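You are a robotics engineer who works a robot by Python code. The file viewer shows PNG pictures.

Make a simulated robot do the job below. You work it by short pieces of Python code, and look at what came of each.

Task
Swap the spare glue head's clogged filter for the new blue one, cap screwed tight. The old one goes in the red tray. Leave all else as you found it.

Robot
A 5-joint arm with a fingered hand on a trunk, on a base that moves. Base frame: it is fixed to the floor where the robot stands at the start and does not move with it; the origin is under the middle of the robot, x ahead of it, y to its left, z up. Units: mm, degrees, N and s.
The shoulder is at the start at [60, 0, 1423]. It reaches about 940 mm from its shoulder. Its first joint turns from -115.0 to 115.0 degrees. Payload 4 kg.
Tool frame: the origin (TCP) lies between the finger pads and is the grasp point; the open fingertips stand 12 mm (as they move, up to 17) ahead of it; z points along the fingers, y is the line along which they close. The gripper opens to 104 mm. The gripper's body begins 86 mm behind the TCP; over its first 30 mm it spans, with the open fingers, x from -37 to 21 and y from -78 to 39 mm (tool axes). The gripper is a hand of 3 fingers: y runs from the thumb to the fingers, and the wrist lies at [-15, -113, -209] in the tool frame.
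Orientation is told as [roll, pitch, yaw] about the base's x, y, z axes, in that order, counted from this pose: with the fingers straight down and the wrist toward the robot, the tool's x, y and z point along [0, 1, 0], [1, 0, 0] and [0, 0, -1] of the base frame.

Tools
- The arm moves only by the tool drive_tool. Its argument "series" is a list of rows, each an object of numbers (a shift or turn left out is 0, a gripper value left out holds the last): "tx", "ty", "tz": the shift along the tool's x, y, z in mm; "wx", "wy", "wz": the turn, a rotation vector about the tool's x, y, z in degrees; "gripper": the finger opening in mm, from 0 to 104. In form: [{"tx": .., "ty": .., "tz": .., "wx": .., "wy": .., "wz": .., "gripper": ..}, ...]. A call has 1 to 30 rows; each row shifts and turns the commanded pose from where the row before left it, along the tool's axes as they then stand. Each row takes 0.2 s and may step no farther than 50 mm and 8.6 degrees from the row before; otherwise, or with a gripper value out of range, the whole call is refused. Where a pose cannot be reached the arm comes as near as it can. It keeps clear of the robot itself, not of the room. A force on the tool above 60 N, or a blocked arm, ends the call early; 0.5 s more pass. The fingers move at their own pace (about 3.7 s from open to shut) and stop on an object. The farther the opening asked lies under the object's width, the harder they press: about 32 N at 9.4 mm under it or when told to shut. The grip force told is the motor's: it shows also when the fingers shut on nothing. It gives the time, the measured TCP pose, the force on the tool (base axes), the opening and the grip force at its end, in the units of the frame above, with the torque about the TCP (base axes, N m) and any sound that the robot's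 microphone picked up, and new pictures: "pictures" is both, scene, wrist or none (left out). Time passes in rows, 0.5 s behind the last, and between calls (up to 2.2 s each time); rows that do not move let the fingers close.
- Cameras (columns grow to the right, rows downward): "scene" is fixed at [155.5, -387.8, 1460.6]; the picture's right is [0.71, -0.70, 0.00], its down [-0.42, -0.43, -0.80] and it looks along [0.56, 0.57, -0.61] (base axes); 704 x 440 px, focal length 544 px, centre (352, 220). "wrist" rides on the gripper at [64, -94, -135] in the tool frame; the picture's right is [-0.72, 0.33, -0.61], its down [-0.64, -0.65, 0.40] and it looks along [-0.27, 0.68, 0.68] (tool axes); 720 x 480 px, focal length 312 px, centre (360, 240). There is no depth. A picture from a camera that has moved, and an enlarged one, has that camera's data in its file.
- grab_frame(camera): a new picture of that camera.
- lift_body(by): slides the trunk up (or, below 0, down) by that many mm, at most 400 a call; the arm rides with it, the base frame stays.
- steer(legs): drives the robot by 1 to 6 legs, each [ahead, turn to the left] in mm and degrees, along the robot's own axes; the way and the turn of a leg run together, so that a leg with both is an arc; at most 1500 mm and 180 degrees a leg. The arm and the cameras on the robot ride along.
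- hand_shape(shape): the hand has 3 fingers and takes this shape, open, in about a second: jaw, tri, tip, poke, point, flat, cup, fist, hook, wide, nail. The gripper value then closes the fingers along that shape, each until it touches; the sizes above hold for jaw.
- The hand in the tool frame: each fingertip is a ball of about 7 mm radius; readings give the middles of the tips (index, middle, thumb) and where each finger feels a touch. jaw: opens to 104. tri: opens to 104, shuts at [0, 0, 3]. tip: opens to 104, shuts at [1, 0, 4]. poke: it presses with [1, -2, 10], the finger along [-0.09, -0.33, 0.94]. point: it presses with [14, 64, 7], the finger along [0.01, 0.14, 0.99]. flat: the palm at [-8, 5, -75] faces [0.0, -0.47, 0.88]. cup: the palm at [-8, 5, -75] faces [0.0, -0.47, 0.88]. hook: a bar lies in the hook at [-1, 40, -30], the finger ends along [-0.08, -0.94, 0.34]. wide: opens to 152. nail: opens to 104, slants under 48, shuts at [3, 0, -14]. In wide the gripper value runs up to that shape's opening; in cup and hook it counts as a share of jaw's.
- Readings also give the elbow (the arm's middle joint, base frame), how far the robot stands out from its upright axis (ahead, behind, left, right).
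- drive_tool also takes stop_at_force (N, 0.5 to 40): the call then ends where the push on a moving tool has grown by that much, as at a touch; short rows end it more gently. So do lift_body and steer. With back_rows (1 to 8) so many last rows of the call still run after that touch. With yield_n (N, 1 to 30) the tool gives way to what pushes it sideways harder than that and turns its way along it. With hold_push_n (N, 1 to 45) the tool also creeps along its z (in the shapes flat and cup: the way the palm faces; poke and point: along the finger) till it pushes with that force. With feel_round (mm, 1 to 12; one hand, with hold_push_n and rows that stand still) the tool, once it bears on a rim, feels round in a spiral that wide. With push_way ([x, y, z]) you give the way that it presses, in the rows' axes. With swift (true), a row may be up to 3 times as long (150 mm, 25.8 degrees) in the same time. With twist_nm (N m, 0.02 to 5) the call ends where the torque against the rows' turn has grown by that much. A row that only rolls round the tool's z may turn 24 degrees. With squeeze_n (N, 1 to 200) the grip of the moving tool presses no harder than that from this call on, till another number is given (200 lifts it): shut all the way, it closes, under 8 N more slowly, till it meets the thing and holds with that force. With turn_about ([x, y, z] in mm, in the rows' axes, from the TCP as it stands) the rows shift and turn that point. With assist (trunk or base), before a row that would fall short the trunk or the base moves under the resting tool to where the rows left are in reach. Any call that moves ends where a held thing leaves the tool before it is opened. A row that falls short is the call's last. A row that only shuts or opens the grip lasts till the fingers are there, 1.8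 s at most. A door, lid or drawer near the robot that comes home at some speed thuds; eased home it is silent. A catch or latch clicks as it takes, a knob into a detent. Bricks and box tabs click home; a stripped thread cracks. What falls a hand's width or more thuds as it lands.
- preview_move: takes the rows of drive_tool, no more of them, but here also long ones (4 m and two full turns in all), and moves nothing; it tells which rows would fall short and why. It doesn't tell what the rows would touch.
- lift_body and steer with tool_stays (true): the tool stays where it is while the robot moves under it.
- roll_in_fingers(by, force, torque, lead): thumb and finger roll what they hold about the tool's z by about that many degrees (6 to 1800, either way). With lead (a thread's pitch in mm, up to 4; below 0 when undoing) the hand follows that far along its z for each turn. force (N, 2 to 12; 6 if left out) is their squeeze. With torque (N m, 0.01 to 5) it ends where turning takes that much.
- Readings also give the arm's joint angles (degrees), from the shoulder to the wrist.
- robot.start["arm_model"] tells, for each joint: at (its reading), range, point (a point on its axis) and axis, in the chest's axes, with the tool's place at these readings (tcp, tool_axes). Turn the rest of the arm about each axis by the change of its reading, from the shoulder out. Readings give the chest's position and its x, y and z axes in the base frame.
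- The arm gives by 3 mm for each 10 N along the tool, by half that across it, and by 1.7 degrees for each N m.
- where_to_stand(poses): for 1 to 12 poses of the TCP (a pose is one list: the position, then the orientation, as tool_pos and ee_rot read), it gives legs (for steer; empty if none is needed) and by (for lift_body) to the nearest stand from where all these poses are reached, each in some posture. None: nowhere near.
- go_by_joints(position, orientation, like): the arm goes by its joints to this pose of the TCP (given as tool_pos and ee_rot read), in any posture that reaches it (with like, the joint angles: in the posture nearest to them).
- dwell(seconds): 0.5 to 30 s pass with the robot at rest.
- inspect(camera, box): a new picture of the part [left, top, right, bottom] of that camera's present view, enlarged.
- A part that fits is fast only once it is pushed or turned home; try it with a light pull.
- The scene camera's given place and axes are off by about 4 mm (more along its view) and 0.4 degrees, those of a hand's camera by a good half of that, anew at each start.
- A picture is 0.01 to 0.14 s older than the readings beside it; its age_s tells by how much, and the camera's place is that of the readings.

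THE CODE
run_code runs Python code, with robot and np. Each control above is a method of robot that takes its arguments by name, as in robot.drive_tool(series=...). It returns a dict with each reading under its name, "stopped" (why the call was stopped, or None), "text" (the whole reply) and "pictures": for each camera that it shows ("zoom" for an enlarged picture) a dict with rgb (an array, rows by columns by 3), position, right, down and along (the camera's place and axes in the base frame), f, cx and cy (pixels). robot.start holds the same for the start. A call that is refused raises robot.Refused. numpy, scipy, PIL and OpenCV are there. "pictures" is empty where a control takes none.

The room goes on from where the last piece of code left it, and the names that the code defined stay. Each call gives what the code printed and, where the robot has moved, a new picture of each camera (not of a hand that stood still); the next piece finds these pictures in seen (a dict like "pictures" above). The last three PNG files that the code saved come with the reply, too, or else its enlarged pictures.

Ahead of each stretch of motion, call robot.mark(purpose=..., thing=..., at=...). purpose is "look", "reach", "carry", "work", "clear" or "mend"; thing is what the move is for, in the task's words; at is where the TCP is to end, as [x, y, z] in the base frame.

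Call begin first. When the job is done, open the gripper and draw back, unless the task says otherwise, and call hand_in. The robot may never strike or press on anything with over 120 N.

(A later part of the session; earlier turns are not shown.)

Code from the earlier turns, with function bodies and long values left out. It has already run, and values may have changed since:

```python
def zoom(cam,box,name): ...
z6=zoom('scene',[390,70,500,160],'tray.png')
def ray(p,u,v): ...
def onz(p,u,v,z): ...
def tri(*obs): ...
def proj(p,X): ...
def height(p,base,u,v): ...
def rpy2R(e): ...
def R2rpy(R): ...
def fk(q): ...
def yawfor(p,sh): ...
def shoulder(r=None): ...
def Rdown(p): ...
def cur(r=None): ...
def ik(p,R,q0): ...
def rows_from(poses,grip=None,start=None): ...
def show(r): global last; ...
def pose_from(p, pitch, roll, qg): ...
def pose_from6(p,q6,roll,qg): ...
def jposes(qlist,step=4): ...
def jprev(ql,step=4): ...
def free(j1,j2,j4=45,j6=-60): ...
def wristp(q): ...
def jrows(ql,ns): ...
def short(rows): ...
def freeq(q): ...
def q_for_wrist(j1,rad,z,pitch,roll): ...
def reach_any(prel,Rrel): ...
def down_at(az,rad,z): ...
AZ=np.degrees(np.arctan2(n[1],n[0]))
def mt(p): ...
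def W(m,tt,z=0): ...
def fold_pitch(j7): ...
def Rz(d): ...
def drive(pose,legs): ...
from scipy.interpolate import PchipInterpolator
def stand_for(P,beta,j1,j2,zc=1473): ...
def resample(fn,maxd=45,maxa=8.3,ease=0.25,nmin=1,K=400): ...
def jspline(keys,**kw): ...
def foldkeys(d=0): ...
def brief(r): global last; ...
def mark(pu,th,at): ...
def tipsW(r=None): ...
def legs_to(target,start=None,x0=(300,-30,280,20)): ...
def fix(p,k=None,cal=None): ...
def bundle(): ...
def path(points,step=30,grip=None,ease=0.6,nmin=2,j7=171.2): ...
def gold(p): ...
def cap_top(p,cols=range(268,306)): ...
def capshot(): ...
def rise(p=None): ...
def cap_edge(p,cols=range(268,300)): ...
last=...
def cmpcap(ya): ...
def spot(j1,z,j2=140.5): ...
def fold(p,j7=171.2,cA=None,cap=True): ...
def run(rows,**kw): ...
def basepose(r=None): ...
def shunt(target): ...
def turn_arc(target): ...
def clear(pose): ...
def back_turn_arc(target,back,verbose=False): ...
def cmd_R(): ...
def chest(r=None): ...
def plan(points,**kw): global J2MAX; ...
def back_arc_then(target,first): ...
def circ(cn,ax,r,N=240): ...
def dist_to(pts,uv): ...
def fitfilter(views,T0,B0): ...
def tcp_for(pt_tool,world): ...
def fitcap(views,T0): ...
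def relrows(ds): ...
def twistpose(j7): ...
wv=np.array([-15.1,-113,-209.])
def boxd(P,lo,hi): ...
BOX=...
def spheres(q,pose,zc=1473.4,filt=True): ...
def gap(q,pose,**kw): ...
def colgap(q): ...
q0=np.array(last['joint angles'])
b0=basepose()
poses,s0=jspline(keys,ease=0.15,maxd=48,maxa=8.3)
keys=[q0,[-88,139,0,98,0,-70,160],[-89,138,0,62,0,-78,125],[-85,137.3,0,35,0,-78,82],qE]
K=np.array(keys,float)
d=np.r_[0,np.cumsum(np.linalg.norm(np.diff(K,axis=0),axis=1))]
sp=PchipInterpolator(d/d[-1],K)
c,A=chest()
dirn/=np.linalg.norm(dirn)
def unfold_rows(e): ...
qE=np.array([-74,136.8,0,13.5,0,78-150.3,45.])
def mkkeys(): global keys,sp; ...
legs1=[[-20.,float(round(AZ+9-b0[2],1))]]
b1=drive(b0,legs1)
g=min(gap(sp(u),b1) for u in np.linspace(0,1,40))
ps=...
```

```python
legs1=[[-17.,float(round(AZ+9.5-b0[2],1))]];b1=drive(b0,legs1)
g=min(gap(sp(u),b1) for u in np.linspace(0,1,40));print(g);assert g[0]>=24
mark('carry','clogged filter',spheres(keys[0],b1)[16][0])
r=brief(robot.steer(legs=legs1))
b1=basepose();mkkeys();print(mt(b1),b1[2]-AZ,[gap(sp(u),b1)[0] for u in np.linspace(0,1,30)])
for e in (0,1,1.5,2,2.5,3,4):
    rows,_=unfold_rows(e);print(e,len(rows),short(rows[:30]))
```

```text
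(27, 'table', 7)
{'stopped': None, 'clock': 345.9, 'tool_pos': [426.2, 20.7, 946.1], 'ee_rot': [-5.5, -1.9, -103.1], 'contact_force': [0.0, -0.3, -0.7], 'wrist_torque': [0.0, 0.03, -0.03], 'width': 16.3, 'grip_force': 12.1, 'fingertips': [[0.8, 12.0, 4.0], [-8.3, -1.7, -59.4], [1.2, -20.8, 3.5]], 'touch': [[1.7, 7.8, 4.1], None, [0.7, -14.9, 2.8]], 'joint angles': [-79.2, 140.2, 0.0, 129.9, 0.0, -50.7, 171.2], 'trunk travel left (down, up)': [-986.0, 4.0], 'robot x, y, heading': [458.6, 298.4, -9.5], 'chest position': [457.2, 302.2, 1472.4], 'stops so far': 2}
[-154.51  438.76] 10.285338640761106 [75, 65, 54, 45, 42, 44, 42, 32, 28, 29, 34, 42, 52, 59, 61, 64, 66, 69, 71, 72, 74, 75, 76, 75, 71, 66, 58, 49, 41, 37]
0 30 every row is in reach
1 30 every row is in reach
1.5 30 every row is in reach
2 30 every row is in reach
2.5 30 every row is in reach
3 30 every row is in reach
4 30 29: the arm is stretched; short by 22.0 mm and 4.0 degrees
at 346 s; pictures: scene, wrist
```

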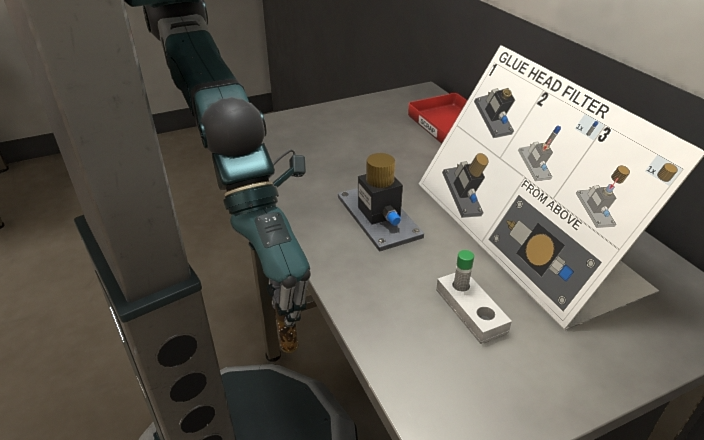

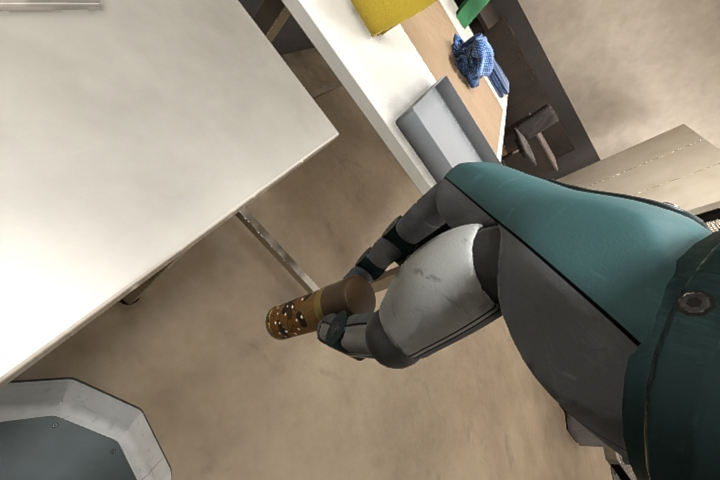

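```python
rows,poses=unfold_rows(1.5)
mark('carry','clogged filter',poses[-1][0])
r=run(rows)
q=np.array(last['joint angles']);b1=basepose();p,R=cur();print('wrist',p+R@wv,mt(p+R@wv),'planned',poses[-1][0])
zc=chest()[0][2]
for beta in (0,-20,-35,-40,-45,-50,-53,-55,-57):
    ps=np.r_[b1[:2],AZ+beta];S_=spheres(q,ps,zc)
    print(beta,gap(q,ps,zc=zc),'wrist',mt(S_[0][0]),round(S_[0][0][2]),'tcp',mt(S_[16][0]),round(S_[16][0][2]),'tip',mt(S_[18][0]),round(S_[18][0][2]))
ya=zoom('scene',[120,10,340,150],'a.png')
```

```text
{'stopped': "stopped in row 24: the arm was blocked (arm near the robot's body); the commanded pose is now the measured one", 'clock': 350.9, 'tool_pos': [597.0, 770.9, 817.4], 'ee_rot': [82.8, 7.5, 22.5], 'contact_force': [-0.9, -0.1, -0.7], 'wrist_torque': [-0.06, -0.01, 0.01], 'width': 16.1, 'grip_force': 11.6, 'fingertips': [[0.3, 12.8, 3.9], [-8.3, -1.7, -59.4], [-0.4, -19.6, 2.9]], 'touch': [[-0.6, 8.0, 3.8], None, [-0.1, -15.1, 3.6]], 'joint angles': [-85.6, 137.9, 0.0, 40.1, 0.0, -77.7, 91.6], "joints allow a turn about the tool's z of": [0.0, 0.0], 'trunk travel left (down, up)': [-986.0, 4.0], 'robot x, y, heading': [458.5, 298.4, -9.4], 'chest position': [457.4, 302.0, 1472.5], 'stops so far': 3, 'stopped in row 24': "the arm was blocked (arm near the robot's body); the commanded pose is now the measured one"}
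wrist [574.92 535.27 843.27] [-121.81  697.5 ] planned [761.56 892.72 944.09]
0 (6, 'table', 6) wrist [-74.93 687.41] 843 tcp [-94.51 921.68] 816 tip [-127.65  974.53] 815
-20 (-40, 'table', 0) wrist [  5.47 645.25] 843 tcp [ 67.19 872.09] 816 tip [ 54.12 933.09] 815
-35 (-40, 'table', 0) wrist [ 53.57 596.86] 843 tcp [171.89 799.99] 816 tip [175.06 862.29] 815
-40 (-40, 'table', 0) wrist [ 66.59 578.14] 843 tcp [202.17 770.18] 816 tip [210.76 831.97] 815
-45 (-40, 'table', 0) wrist [ 77.94 558.35] 843 tcp [229.73 737.85] 816 tip [243.67 798.66] 815
-50 (-40, 'table', 0) wrist [ 87.51 537.66] 843 tcp [254.37 703.24] 816 tip [273.56 762.6 ] 815
-53 (-40, 'table', 0) wrist [ 92.37 524.87] 843 tcp [267.68 681.49] 816 tip [289.95 739.77] 815
-55 (-40, 'table', 0) wrist [ 95.24 516.21] 843 tcp [275.91 666.62] 816 tip [300.19 724.08] 815
-57 (-40, 'table', 0) wrist [ 97.81 507.45] 843 tcp [283.61 651.46] 816 tip [309.89 708.05] 815
a.png (440, 704, 3) {'position': array([ 155.5, -387.8, 1460.6]), 'right': array([ 0.71, -0.7 ,  0.  ]), 'down': array([-0.42, -0.43, -0.8 ]), 'along': array([ 0.56,  0.57, -0.61]), 'f': 1710.9, 'cx': 735.4, 'cy': 660.0, 'age_s': 0.036}
at 351 s; pictures: scene, wrist, a.png
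```

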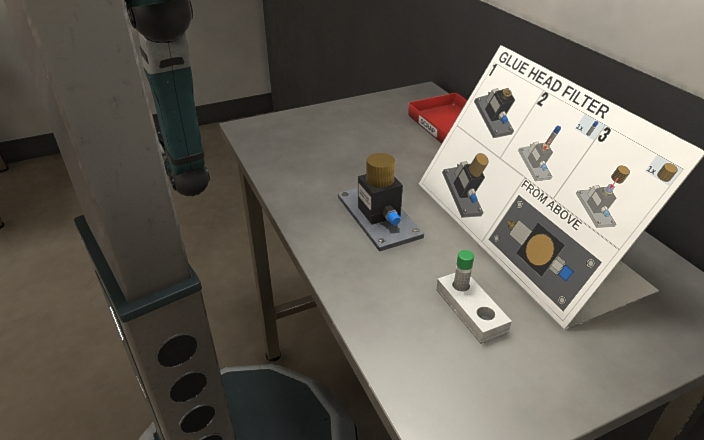

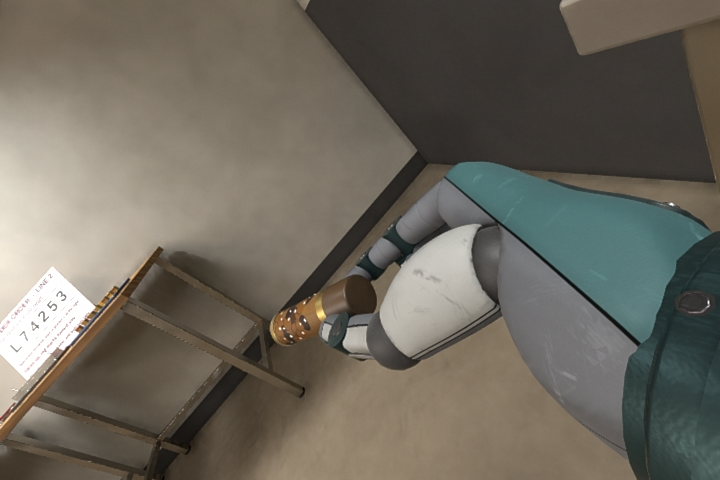

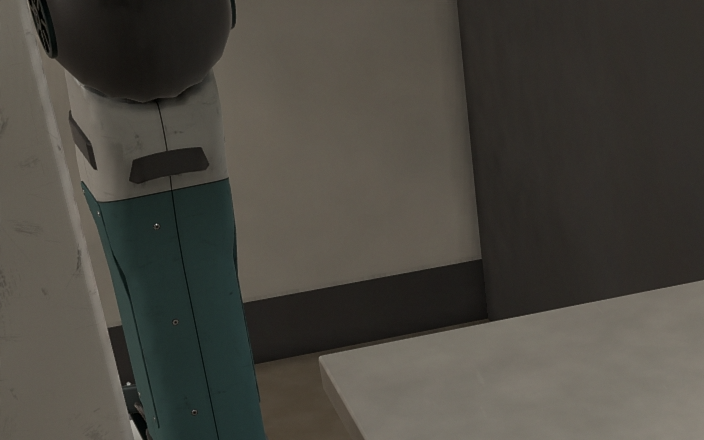

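```python
q0=np.array(last['joint angles']);c,A=chest()
lo,hi=q0[1],145
for k in range(7):
    m=(lo+hi)/2;q=q0.copy();q[1]=m
    if 'every' in jprev([q0,q],1000)[1]: lo=m
    else: hi=m
print('upper',lo)
J1=list(range(-112,-51,4));print('     ',J1)
for j2 in (141,140,139,138.5,138,137.5,137,136.5,136,135.5,135,134,133):
    print('%5.1f'%j2,' '.join(free(j1,j2,45,-60) for j1 in J1))
print([(j2,free(0,j2,45,-60)) for j2 in range(118,126)])
yb=zoom('wrist',[235,245,385,365],'b.png')
```

```text
upper 138.4546875
      [-112, -108, -104, -100, -96, -92, -88, -84, -80, -76, -72, -68, -64, -60, -56, -52]
141.0 # # # # # # # # # # # # # # # #
140.0 # # # # # # # # # # # # # # # #
139.0 # # # # # # # # # # # # # # # #
138.5 # # # # # # # # # # # # # # # #
138.0 . . . . . . . . . . . . . . # #
137.5 . . . . . . . . . . . . . # # #
137.0 . . . . . . . . . . . . . # # #
136.5 . . . . . . . . . . . . . # # #
136.0 . . . . . . . . . . . . . # # #
135.5 . . . . . . . . . . . . . # # #
135.0 . . . . . . . . . . . . # # # #
134.0 . . . . . . . . . . . . # # # #
133.0 . . # # # # # # # # . . # # # #
[(118, '.'), (119, '.'), (120, '.'), (121, '.'), (122, '#'), (123, '#'), (124, '#'), (125, '#')]
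b.png (480, 720, 3) {'position': array([569.6, 622.4, 909.5]), 'right': array([ 0.49, -0.56, -0.67]), 'down': array([-0.8 ,  0.01, -0.6 ]), 'along': array([ 0.34,  0.83, -0.44]), 'f': 1247.3, 'cx': 560.0, 'cy': -20.0, 'age_s': 0.038}
at 351 s; pictures: scene, wrist, b.png
```

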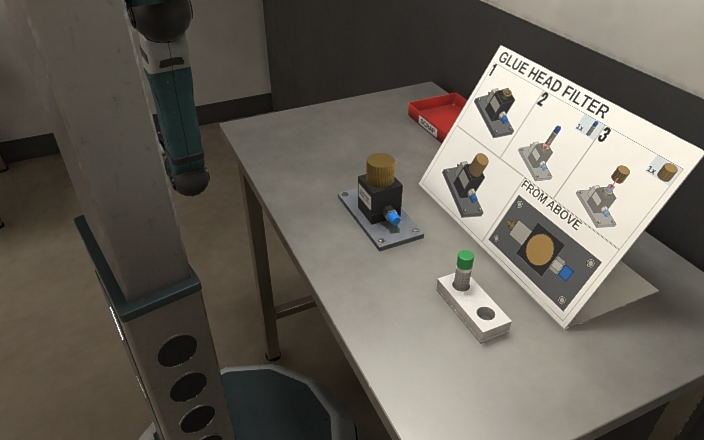

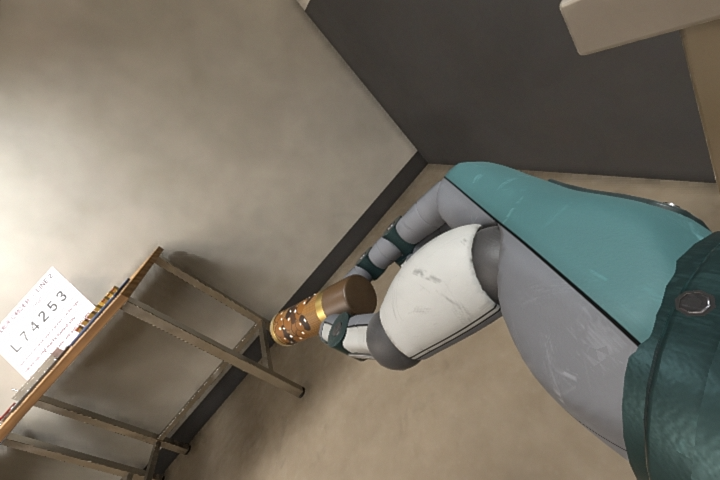

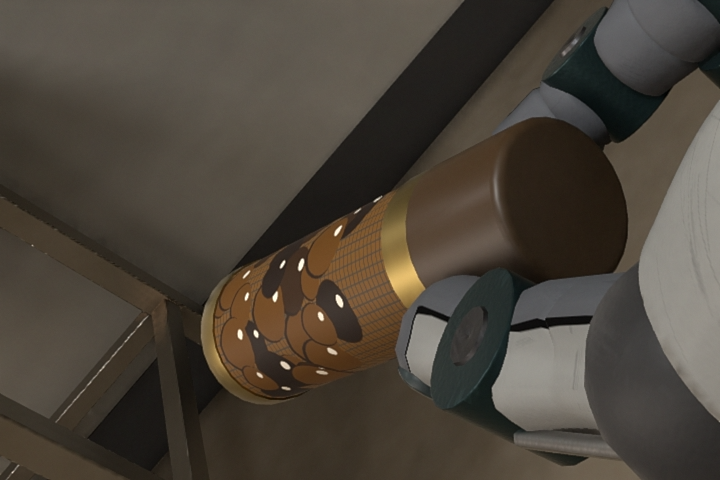

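```python
lo,hi=137.5,131
for k in range(8):
    m=(lo+hi)/2;qa=q0.copy();qa[0]=-74;qa[1]=137.5;q=qa.copy();q[1]=m
    if 'every' in jprev([q0,qa,q],1)[1]: lo=m
    else: hi=m
print('lower at -74',lo)
qE=np.array([-74,135.3,0,17.5,0,78-152.8,45.])
keys=[q0,[-82,136.6,0,28,0,-78,70],qE]
K=np.array(keys,float);d=np.r_[0,np.cumsum(np.linalg.norm(np.diff(K,axis=0),axis=1))];sp=PchipInterpolator(d/d[-1],K)
b1=basepose();print([gap(sp(u),b1,zc=zc)[0] for u in np.linspace(0,1,15)])
def rest_rows(e):
    poses,s0=jspline(keys,ease=0.7,maxd=25,maxa=5);N=len(poses)
    c,A=chest();dirn=A@(wristp(qE)-[60,0,0]);dirn/=np.linalg.norm(dirn)
    poses=[(p+dirn*e*(i+1)/N,R) for i,(p,R) in enumerate(poses)]
    return rows_from(poses,start=s0),poses
for e in (-3,-2.5,-2,-1.5,-1,-.5,0,.5,1,1.5,2,3):
    rows,ps_=rest_rows(e);qq,_=ik(A.T@(ps_[-1][0]-c),A.T@ps_[-1][1],qE);print(e,len(rows),qq[[1,3]],short(rows))
```

```text
lower at -74 133.462890625
[75, 75, 74, 73, 71, 69, 66, 63, 59, 55, 51, 46, 42, 38, 34]
-3 15 [131.91  24.13] 12: the arm would meet the robot's body; short by 3.0 mm and 1.0 degrees
-2.5 15 [132.34  23.3 ] 13: the arm would meet the robot's body; short by 12.0 mm and 2.0 degrees
-2 15 [132.79  22.41] 14: the arm would meet the robot's body; short by 10.0 mm and 2.0 degrees
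-1.5 15 [133.29  21.43] 15: the arm would meet the robot's body; short by 6.0 mm and 1.0 degrees
-1 15 [133.85  20.33] every row is in reach
-0.5 15 [134.5   19.05] every row is in reach
0 15 [135.31  17.47] every row is in reach
0.5 15 [136.52  15.11] every row is in reach
1 15 [137.95  12.31] every row is in reach
1.5 15 [137.93  12.31] every row is in reach
2 15 [137.92  12.31] 13: the arm would meet the robot's body; short by 8.0 mm and 2.0 degrees
3 15 [137.9   12.31] 11: the arm would meet the robot's body; short by 20.0 mm and 4.0 degrees
at 351 s; pictures: scene, wrist
```

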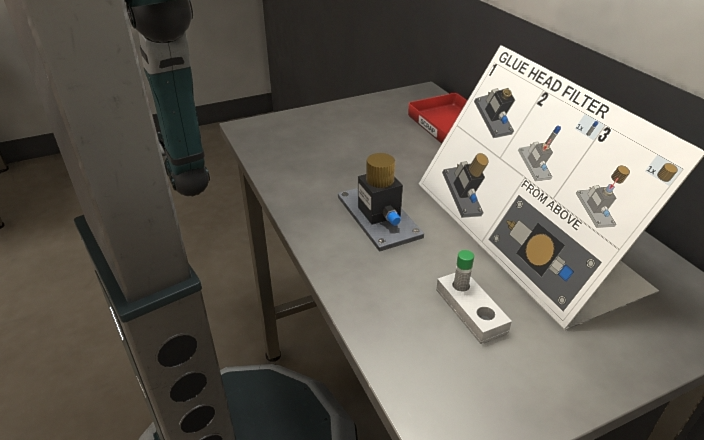

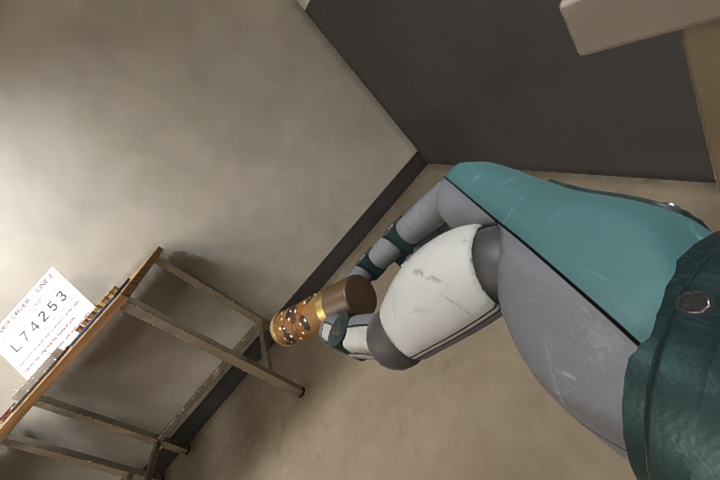

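```python
rows,poses=rest_rows(0)
mark('carry','clogged filter',poses[-1][0])
r=run(rows)
q=np.array(last['joint angles']);b1=basepose();p,R=cur();print('wrist',p+R@wv,mt(p+R@wv),'planned',poses[-1][0])
zc=chest()[0][2]
FILT=[(np.array([-1,-3,0.]),13),(np.array([0,-3,30.]),13),(np.array([1,-3,62.]),14)]
for beta in (0,-20,-35,-40,-45,-50,-53,-55,-57):
    ps=np.r_[b1[:2],AZ+beta];S_=spheres(q,ps,zc)
    print(beta,gap(q,ps,zc=zc),'wrist',mt(S_[0][0]),round(S_[0][0][2]),'tcp',mt(S_[16][0]),round(S_[16][0][2]),'tip',mt(S_[18][0]),round(S_[18][0][2]))
ya=zoom('scene',[150,50,310,160],'a.png')
```

```text
{'stopped': "stopped in row 15: the arm was blocked (arm near the robot's body); the commanded pose is now the measured one", 'clock': 354.2, 'tool_pos': [735.9, 882.8, 934.6], 'ee_rot': [72.3, -38.9, 15.4], 'contact_force': [0.0, 0.5, -0.2], 'wrist_torque': [-0.07, 0.04, 0.0], 'width': 17.0, 'grip_force': 12.3, 'fingertips': [[1.2, 11.9, 3.9], [-8.3, -1.7, -59.4], [1.0, -21.0, 3.5]], 'touch': [[0.8, 8.8, 4.2], None, [0.1, -15.6, 2.6]], 'joint angles': [-75.6, 134.2, 0.0, 21.8, 0.0, -76.9, 49.1], "joints allow a turn about the tool's z of": [0.0, 0.0], 'trunk travel left (down, up)': [-986.0, 4.0], 'robot x, y, heading': [458.5, 298.4, -9.4], 'chest position': [457.2, 302.2, 1472.5], 'stops so far': 4, 'stopped in row 15': "the arm was blocked (arm near the robot's body); the commanded pose is now the measured one"}
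wrist [675.45 654.87 901.9 ] [-67.38 843.94] planned [758.16 886.64 942.21]
0 (10, 'table', 0) wrist [  4.32 821.76] 901 tcp [  25.22 1055.5 ] 931 tip [   9.81 1114.14] 918
-20 (10, 'table', 0) wrist [125.87 744.38] 901 tcp [225.46 956.88] 931 tip [ 231.03 1017.24] 918
-35 (10, 'table', 0) wrist [195.52 661.44] 901 tcp [346.71 840.91] 931 tip [367.72 897.78] 918
-40 (10, 'table', 0) wrist [213.63 630.1 ] 901 tcp [379.89 795.71] 931 tip [405.77 850.53] 918
-45 (10, 'table', 0) wrist [228.94 597.3 ] 901 tcp [409.   747.79] 931 tip [439.56 800.15] 918
-50 (10, 'table', 0) wrist [241.33 563.29] 901 tcp [433.82 697.52] 931 tip [468.83 747.01] 918
-53 (10, 'table', 0) wrist [247.32 542.41] 901 tcp [446.58 666.38] 931 tip [484.13 713.98] 918
-55 (4, 'noz', 23) wrist [250.71 528.33] 901 tcp [454.17 645.27] 931 tip [493.36 691.53] 918
-57 (0, 'noz', 23) wrist [253.6  514.14] 901 tcp [461.02 623.91] 931 tip [501.8  668.77] 918
a.png (440, 704, 3) {'position': array([ 155.5, -387.8, 1460.6]), 'right': array([ 0.71, -0.7 ,  0.  ]), 'down': array([-0.42, -0.43, -0.8 ]), 'along': array([ 0.56,  0.57, -0.61]), 'f': 2177.5, 'cx': 840.0, 'cy': 680.0, 'age_s': 0.021}
at 354 s; pictures: scene, wrist, a.png
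```

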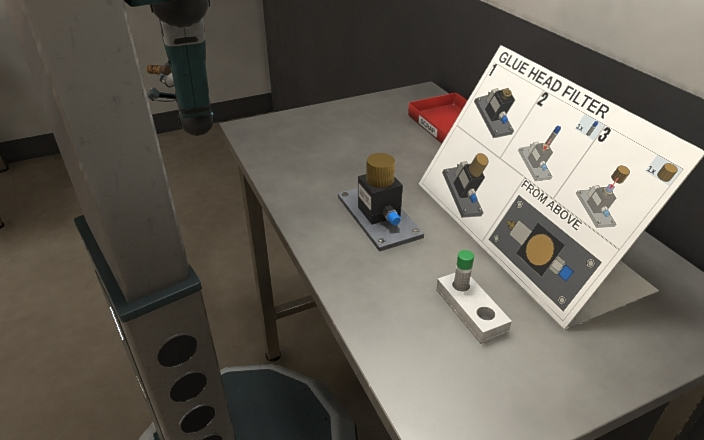

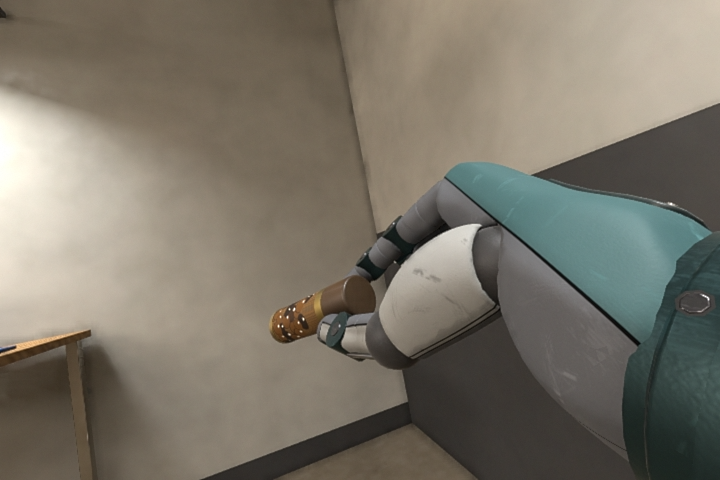

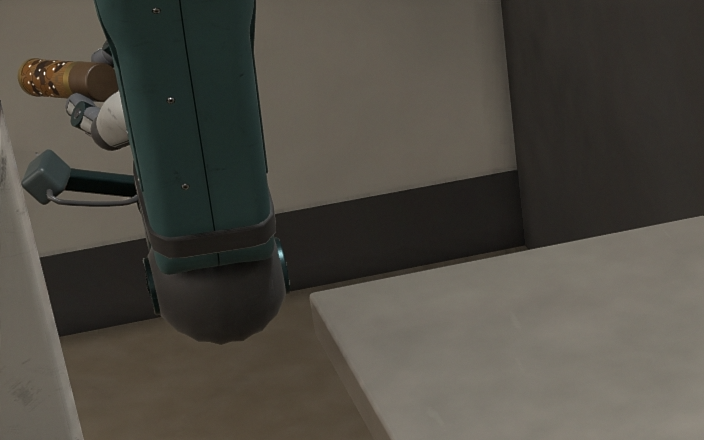

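```python
q0=np.array(last['joint angles']);c,A=chest()
print([(j2,free(-72,j2,45,-60)) for j2 in (133,133.5,134,134.5,135,135.5,136,137,138)])
qE=np.array([-71,134.6,0,16.8,0,79-151.4,45.])
keys=[q0,qE]
N=10;ps_,Rs_=fk(q0);dirn=A@(wristp(qE)-[60,0,0]);dirn/=np.linalg.norm(dirn)
poses=[]
for i in range(1,N+1):
    u=i/N;s=u*u*(3-2*u)*.5+.5*u;qq=q0+(qE-q0)*s;p,R=fk(qq);poses.append((c+A@p+dirn*0.25*min(1,3*u),A@R))
print([gap(q0+(qE-q0)*u,b1,zc=zc) for u in (0,.5,1)])
rows=rows_from(poses,start=(c+A@ps_,A@Rs_))
mark('carry','clogged filter',poses[-1][0])
r=run(rows)
q=np.array(last['joint angles']);b1=basepose();p,R=cur();print('wrist',p+R@wv,mt(p+R@wv),'planned',poses[-1][0])
zc=chest()[0][2]
for beta in (0,-20,-35,-40,-45,-48,-50,-52,-54):
    ps=np.r_[b1[:2],AZ+beta];S_=spheres(q,ps,zc)
    print(beta,gap(q,ps,zc=zc),'wrist',mt(S_[0][0]),round(S_[0][0][2]),'tcp',mt(S_[16][0]),round(S_[16][0][2]),'tip',mt(S_[18][0]),round(S_[18][0][2]))
```

```text
[(133, '.'), (133.5, '.'), (134, '.'), (134.5, '#'), (135, '#'), (135.5, '#'), (136, '#'), (137, '#'), (138, '#')]
[(39, 'table', 0), (32, 'table', 0), (29, 'table', 0)]
Traceback (most recent call last):
  File "code84", line 13, in <module>
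    r=run(rows)
  File "code47", line 14, in run
    assert s.startswith('every'),s
           ~~~~~~~~~~~~^^^^^^^^^
AssertionError: 3: the arm would meet the robot's body; short by 6.0 mm and 1.0 degrees
at 354 s; pictures: scene, wrist
```

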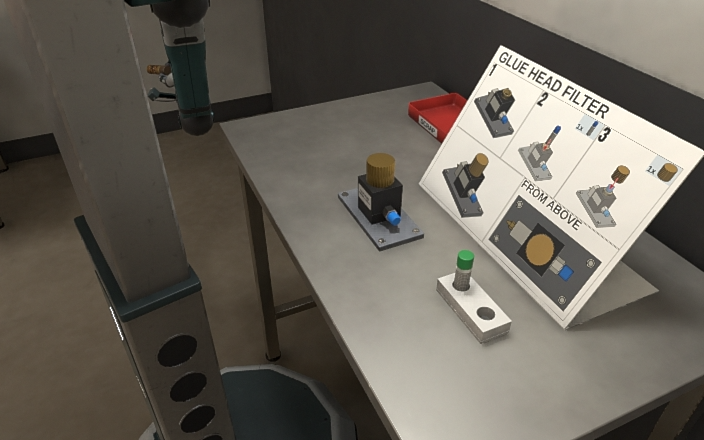

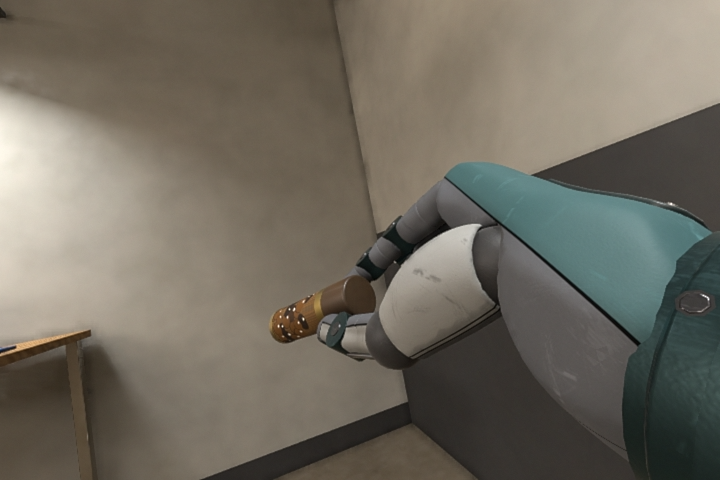

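```python
for j1 in (-76,-73,-70,-68,-66):
    print(j1,''.join(free(j1,j2,45,-60) for j2 in np.arange(131.6,135.01,0.2)))
def ext_rows(qE,e,N=10):
    poses=[]
    for i in range(1,N+1):
        u=i/N;s=u*u*(3-2*u)*.5+.5*u;qq=q0+(qE-q0)*s;p,R=fk(qq);poses.append((c+A@p+dirn*e*u,A@R))
    return rows_from(poses,start=(c+A@ps_,A@Rs_)),poses
for j4 in (19,17.5):
    qE=np.array([-70,133.6,0,j4,0,79-133.6-j4,45.]);print(wristp(qE)[2]+zc)
    for e in (-.8,-.5,-.25,0,.25,.5): print(j4,e,short(ext_rows(qE,e)[0]))
```

```text
-76 ########.......###
-73 ######.........###
-70 ####...........###
-68 ###............###
-66 ##########.....###
914.6570042042048
19 -0.8 every row is in reach
19 -0.5 every row is in reach
19 -0.25 every row is in reach
19 0 5: the arm would meet the robot's body; short by 4.0 mm and 0.0 degrees
19 0.25 4: the arm would meet the robot's body; short by 9.0 mm and 1.0 degrees
19 0.5 4: the arm would meet the robot's body; short by 9.0 mm and 1.0 degrees
919.9004702590792
17.5 -0.8 every row is in reach
17.5 -0.5 6: the arm would meet the robot's body; short by 9.0 mm and 1.0 degrees
17.5 -0.25 5: the arm would meet the robot's body; short by 4.0 mm and 0.0 degrees
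17.5 0 5: the arm would meet the robot's body; short by 9.0 mm and 1.0 degrees
17.5 0.25 5: the arm would meet the robot's body; short by 10.0 mm and 1.0 degrees
17.5 0.5 4: the arm would meet the robot's body; short by 9.0 mm and 1.0 degrees
at 354 s; pictures: scene, wrist
```

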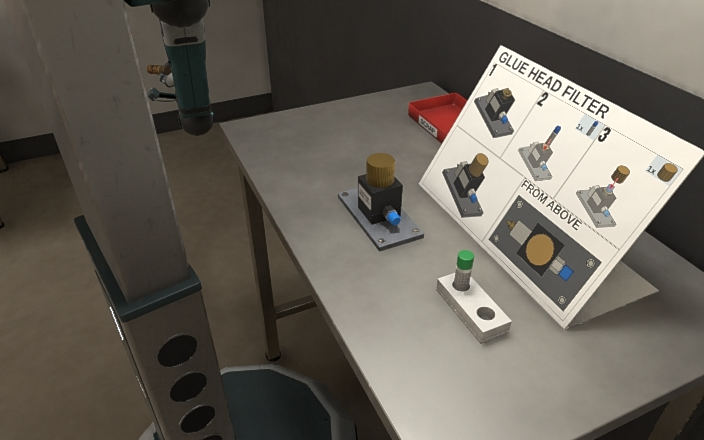

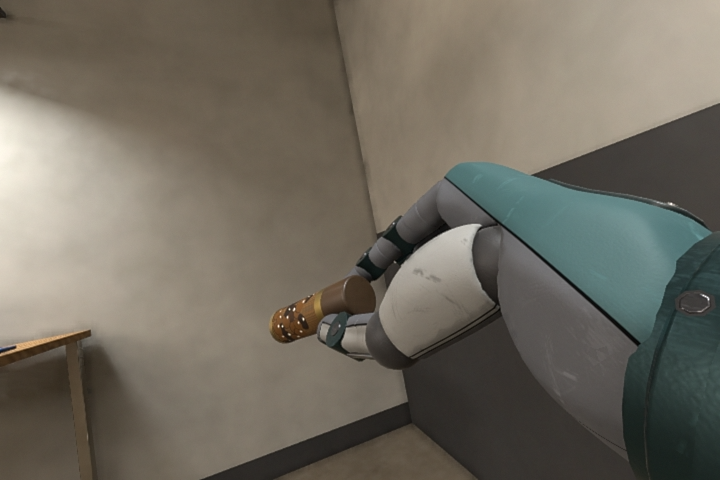

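```python
qE=np.array([-70,133.6,0,19,0,79-152.6,45.])
rows,poses=ext_rows(qE,-0.5)
mark('carry','clogged filter',poses[-1][0])
r=run(rows)
q=np.array(last['joint angles']);b1=basepose();p,R=cur();print('wrist',p+R@wv,mt(p+R@wv),'planned',poses[-1][0])
zc=chest()[0][2]
for L in (0,25):
 for beta in (-35,-42,-45,-47,-49,-51):
    ps=drive(b1,[[L,0],[0,AZ+beta-b1[2]]]);S_=spheres(q,ps,zc)
    print(L,beta,gap(q,ps,zc=zc),clear(ps)['column'],'wrist',mt(S_[0][0]),round(S_[0][0][2]),'tcp',mt(S_[16][0]),round(S_[16][0][2]),'tip',mt(S_[18][0]),round(S_[18][0][2]))
```

```text
{'stopped': "stopped in row 8: the arm was blocked (arm near the robot's body); the commanded pose is now the measured one", 'clock': 356.2, 'tool_pos': [779.0, 881.3, 941.7], 'ee_rot': [70.4, -40.7, 12.7], 'contact_force': [0.5, 0.5, -0.3], 'wrist_torque': [0.01, -0.01, 0.0], 'width': 16.8, 'grip_force': 12.1, 'fingertips': [[1.2, 11.9, 3.9], [-8.3, -1.7, -59.4], [-0.3, -20.8, 2.5]], 'touch': [[1.5, 7.8, 2.9], None, [-0.2, -15.3, 3.4]], 'joint angles': [-72.0, 132.6, 0.0, 22.2, 0.0, -75.7, 46.6], "joints allow a turn about the tool's z of": [0.0, 0.0], 'trunk travel left (down, up)': [-986.0, 4.0], 'robot x, y, heading': [458.5, 298.4, -9.4], 'chest position': [457.4, 302.6, 1472.5], 'stops so far': 5, 'stopped in row 8': "the arm was blocked (arm near the robot's body); the commanded pose is now the measured one"}
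wrist [704.28 657.44 910.38] [-41.1  856.07] planned [803.6  876.29 945.74]
0 -35 (19, 'table', 0) 106 wrist [221.66 651.12] 911 tcp [384.46 820.41] 939 tip [409.81 875.17] 925
0 -42 (19, 'table', 0) 91 wrist [244.68 603.67] 911 tcp [426.9  751.87] 939 tip [458.73 803.13] 925
0 -45 (19, 'table', 0) 84 wrist [252.74 582.55] 911 tcp [442.47 721.  ] 939 tip [476.94 770.52] 925
0 -47 (19, 'table', 0) 80 wrist [257.49 568.24] 911 tcp [451.94 699.98] 939 tip [488.11 748.28] 925
0 -49 (19, 'table', 0) 76 wrist [261.74 553.78] 911 tcp [460.67 678.65] 939 tip [498.51 725.66] 925
0 -51 (19, 'table', 0) 73 wrist [265.49 539.17] 911 tcp [468.65 657.03] 939 tip [508.11 702.68] 925
25 -35 (19, 'table', 0) 81 wrist [246.25 655.61] 911 tcp [409.06 824.9 ] 939 tip [434.4  879.66] 925
25 -42 (19, 'table', 0) 66 wrist [269.27 608.16] 911 tcp [451.49 756.35] 939 tip [483.33 807.61] 925
25 -45 (19, 'table', 0) 60 wrist [277.33 587.03] 911 tcp [467.06 725.48] 939 tip [501.53 775.01] 925
25 -47 (19, 'table', 0) 56 wrist [282.09 572.73] 911 tcp [476.53 704.47] 939 tip [512.71 752.76] 925
25 -49 (19, 'table', 0) 52 wrist [286.34 558.26] 911 tcp [485.26 683.14] 939 tip [523.1  730.14] 925
25 -51 (19, 'table', 0) 48 wrist [290.08 543.66] 911 tcp [493.24 661.52] 939 tip [532.7  707.17] 925
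at 356 s; pictures: scene, wrist
```

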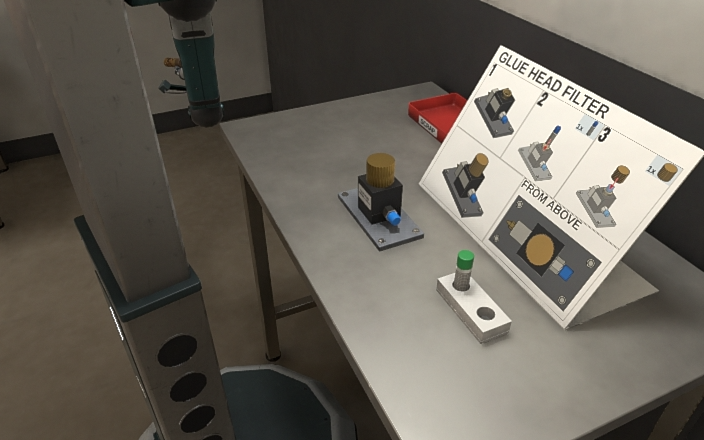

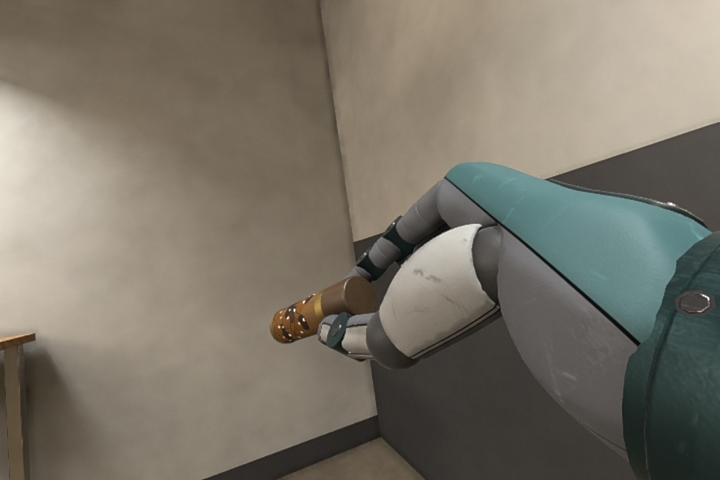

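```python
legs2=[[18.,0.],[0.,float(round(AZ-51-b1[2],1))]];ps=drive(b1,legs2);S_=spheres(q,ps,zc);print(gap(q,ps,zc=zc),gap(q,ps-[0,0,2],zc=zc),mt(S_[16][0]),mt(S_[18][0]))
mark('carry','clogged filter',S_[16][0])
r=brief(robot.steer(legs=legs2))
q=np.array(last['joint angles']);b2=basepose();p,R=cur();print(mt(b2),b2[2]-AZ,'tcp',mt(p),'tip',mt(p+R@[1,-3,72]),gap(q,b2,zc=zc))
ya=zoom('scene',[370,45,500,150],'a.png')
```

```text
(19, 'table', 0) (19, 'table', 0) [486.21 660.68] [525.64 706.36]
{'stopped': None, 'clock': 359.7, 'tool_pos': [1137.9, 295.1, 941.1], 'ee_rot': [70.1, -40.7, -48.5], 'contact_force': [0.9, 0.5, -0.6], 'wrist_torque': [-0.01, 0.03, 0.01], 'width': 16.8, 'grip_force': 11.7, 'fingertips': [[1.2, 11.9, 3.9], [-8.3, -1.7, -59.4], [-0.3, -20.8, 2.5]], 'touch': [[0.6, 8.0, 4.5], None, [0.2, -16.1, 3.0]], 'joint angles': [-72.1, 132.9, 0.0, 21.8, 0.0, -75.4, 46.6], 'trunk travel left (down, up)': [-986.0, 4.0], 'robot x, y, heading': [475.8, 300.9, -70.7], 'chest position': [475.3, 299.8, 1473.8], 'stops so far': 5}
[-135.5   442.52] -50.99812232302924 tcp [489.15 660.75] tip [533.44 714.03] (18, 'table', 0)
a.png (440, 704, 3) {'position': array([ 155.5, -387.8, 1460.6]), 'right': array([ 0.71, -0.7 ,  0.  ]), 'down': array([-0.42, -0.43, -0.8 ]), 'along': array([ 0.56,  0.57, -0.61]), 'f': 2281.2, 'cx': 4.2, 'cy': 733.3, 'age_s': 0.025}
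at 360 s; pictures: scene, wrist, a.png
```

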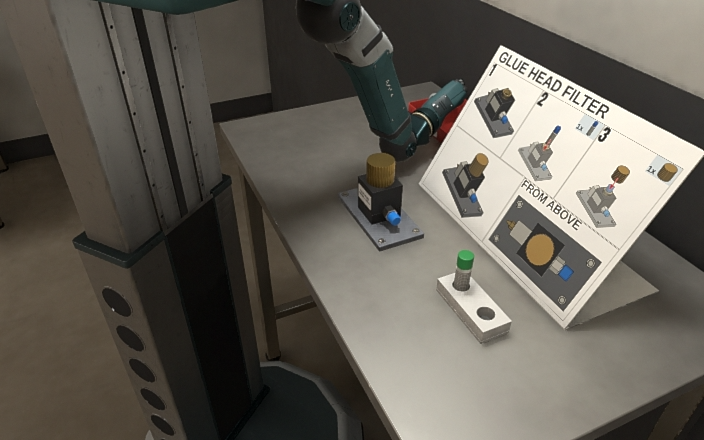

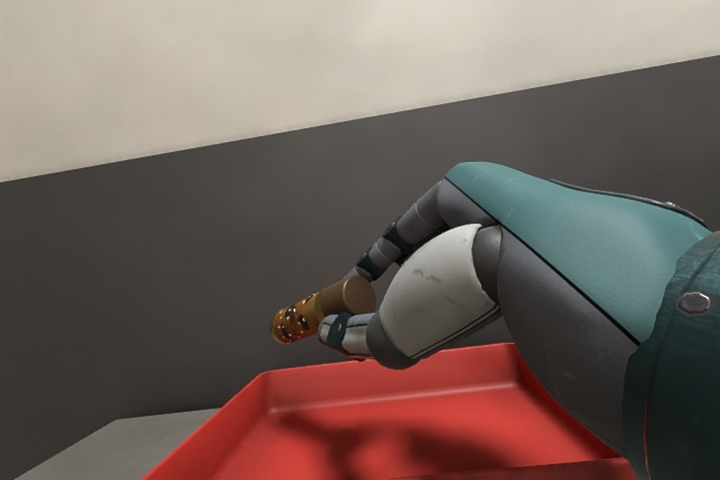

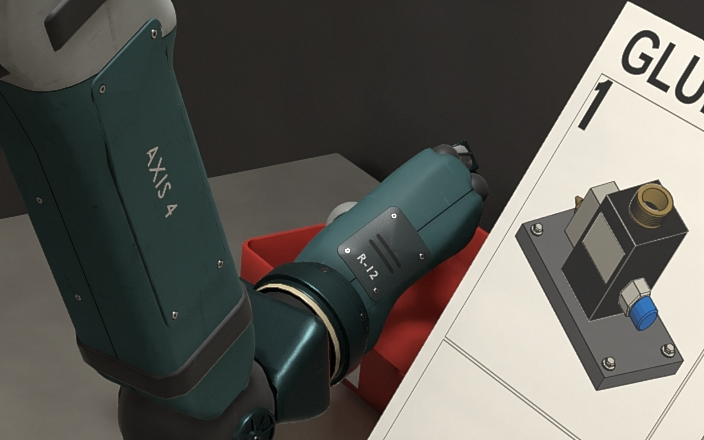

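```python
W8=seen['wrist'];print([mt(onz(fix(W8),*uv,882)) for uv in ((263,372),(512,343))],tri((fix(W8),263,372),(fix(z6),402,114)))
q0=np.array(last['joint angles']);c,A=chest();ps_,Rs_=fk(q0);zc=c[2]
print(''.join(free(-72.1,j2,45,-60) for j2 in np.arange(131.6,135.01,0.2)))
dirn=A@(wristp(q0)-[60,0,0]);dirn/=np.linalg.norm(dirn)
for dp in (5,6,7,8):
    qE=q0.copy();qE[5]+=dp;S_=spheres(qE,b2,zc);print(dp,gap(qE,b2,zc=zc),[round(S_[i][0][2]-S_[i][1]) for i in (3,7,8,9,10,11,16,17,18)])
qE=q0.copy();qE[5]+=7
for e in (-.6,-.3,0,.3,.6): print(e,short(ext_rows(qE,e,6)[0]))
```

```text
[array([569.  , 750.41]), array([569.53, 550.25])] (array([1233.55,  351.94,  884.81]), [np.float64(0.15101903565710614), np.float64(0.15101903565690872)])
#######.##########
5 (17, 'trN', 10) [898, 931, 906, 901, 895, 895, 905, 896, 885]
6 (14, 'trN', 9) [896, 930, 903, 898, 891, 891, 901, 892, 880]
7 (11, 'trN', 9) [894, 929, 901, 895, 888, 887, 897, 887, 875]
8 (8, 'trN', 9) [892, 928, 898, 892, 884, 883, 893, 883, 870]
-0.6 2: the arm would meet the robot's body; short by 5.0 mm and 1.0 degrees
-0.3 2: the arm would meet the robot's body; short by 5.0 mm and 1.0 degrees
0 2: the arm would meet the robot's body; short by 4.0 mm and 1.0 degrees
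0.3 5: the arm would meet the robot's body; short by 6.0 mm and 1.0 degrees
0.6 4: the arm would meet the robot's body; short by 5.0 mm and 1.0 degrees
at 360 s; pictures: scene, wrist
```

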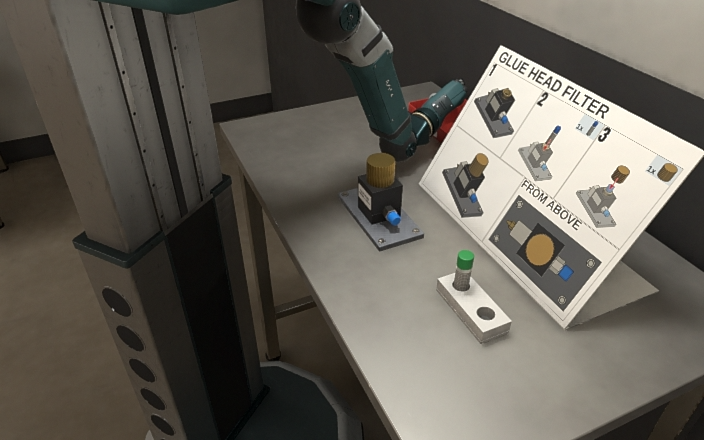

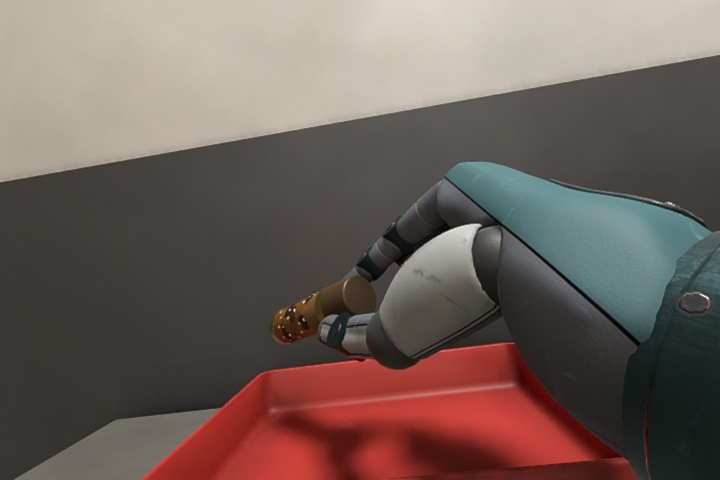

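```python
pc,Rcmd=cmd_R();p0,Rm=cur();print(pc,R2rpy(Rcmd),p0,R2rpy(Rm),c+A@ps_,R2rpy(A@Rs_))
qE=q0.copy();qE[5]+=5.5
for e in np.arange(-1,1.6,.1):
    rows,_=ext_rows(qE,e,1);tx=robot.preview_move(series=rows)['text'].split('\n')[0]
    print(round(e,1),'R' if 'every' in tx else '.' if 'another posture' in tx else '#',end=' | ')
```

```text
[1136.7   295.39  941.41] [ 70.16 -40.65 -48.43] [1137.9  295.1  941.1] [ 70.1 -40.7 -48.5] [1136.95  295.14  941.22] [ 70.1  -40.61 -48.4 ]
-1.0 # | -0.9 # | -0.8 # | -0.7 # | -0.6 # | -0.5 # | -0.4 # | -0.3 # | -0.2 # | -0.1 # | -0.0 . | 0.1 . | 0.2 . | 0.3 . | 0.4 . | 0.5 # | 0.6 # | 0.7 R | 0.8 # | 0.9 # | 1.0 # | 1.1 # | 1.2 # | 1.3 # | 1.4 # | 1.5 # |
at 360 s; pictures: scene, wrist
```

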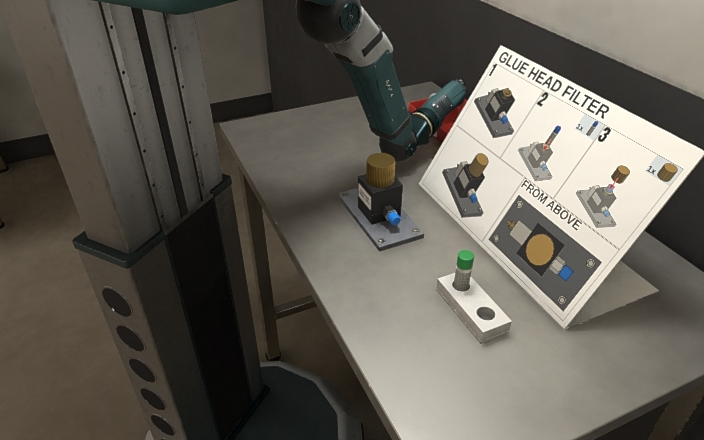

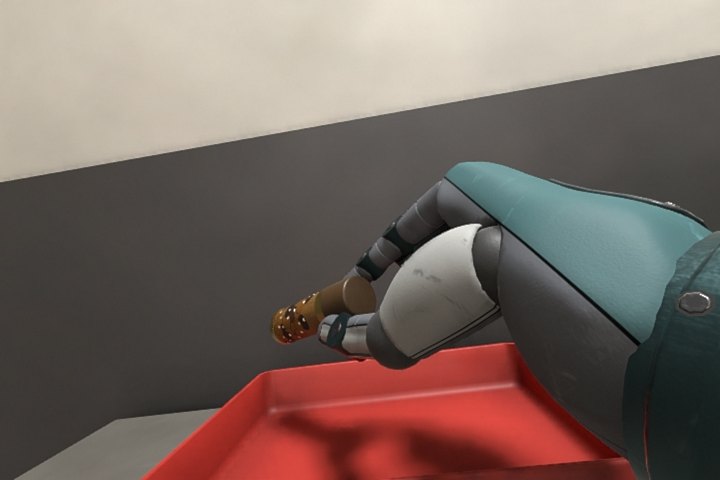

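```python
mark('carry','clogged filter',p0-[0,0,13])
r=brief(robot.lift_body(by=-13,stop_at_force=4))
mark('clear','clogged filter',cur()[0])
r=show(robot.drive_tool(series=[{'gripper':60}]))
ya=zoom('wrist',[150,260,480,480],'a.png')
```

```text
{'stopped': None, 'clock': 361.1, 'tool_pos': [1136.3, 295.4, 928.1], 'ee_rot': [70.1, -40.5, -48.4], 'contact_force': [0.0, 0.1, -0.9], 'wrist_torque': [-0.01, 0.05, 0.04], 'width': 16.8, 'grip_force': 11.8, 'fingertips': [[1.2, 11.9, 3.9], [-8.3, -1.7, -59.4], [-0.3, -20.8, 2.5]], 'touch': [[2.0, 7.1, 3.6], None, [0.1, -15.6, 2.5]], 'joint angles': [-72.1, 132.8, 0.0, 21.9, 0.0, -75.4, 46.6], 'trunk travel left (down, up)': [-973.0, 17.0], 'robot x, y, heading': [475.8, 300.9, -70.6], 'chest position': [475.5, 299.7, 1460.4], 'stops so far': 5}
clock: 362.4
tool_pos: [1136.2, 295.4, 928.3]
ee_rot: [70.1, -40.5, -48.4]
contact_force: [-0.3, 0.0, 0.4]
mean force: [-0.12, -0.2, -0.31]
wrist_torque: [0.0, -0.01, -0.01]
width: 60.4
grip_force: 0.0
shape: tip
fingertips: [[1.0, 36.2, 3.8], [-9.3, -3.5, -47.9], [-0.4, -38.3, 2.4]]
joint angles: [-72.1, 132.8, 0.0, 21.8, 0.0, -75.4, 46.6]
elbow: [719.9, 247.9, 1202.9]
joints allow a turn about the tool's z of: [0.0, 0.0]
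trunk travel left (down, up): [-973.0, 17.0]
robot x, y, heading: [475.8, 300.9, -70.6]
stands out: [286.0, 286.0, 648.0, 326.0]
chest position: [475.4, 299.7, 1460.5]
chest axes: [[0.3322, -0.9432, 0.0], [0.9432, 0.3322, -0.0002], [0.0002, 0.0001, 1.0]]
stops so far: 5
a.png (480, 720, 3) {'position': array([965.7, 330.5, 947.9]), 'right': array([-0.25, -0.96, -0.14]), 'down': array([ 0.11,  0.12, -0.99]), 'along': array([ 0.96, -0.26,  0.08]), 'f': 680.4, 'cx': 458.2, 'cy': -43.6, 'age_s': 0.024}
at 362 s; pictures: scene, wrist, a.png
```

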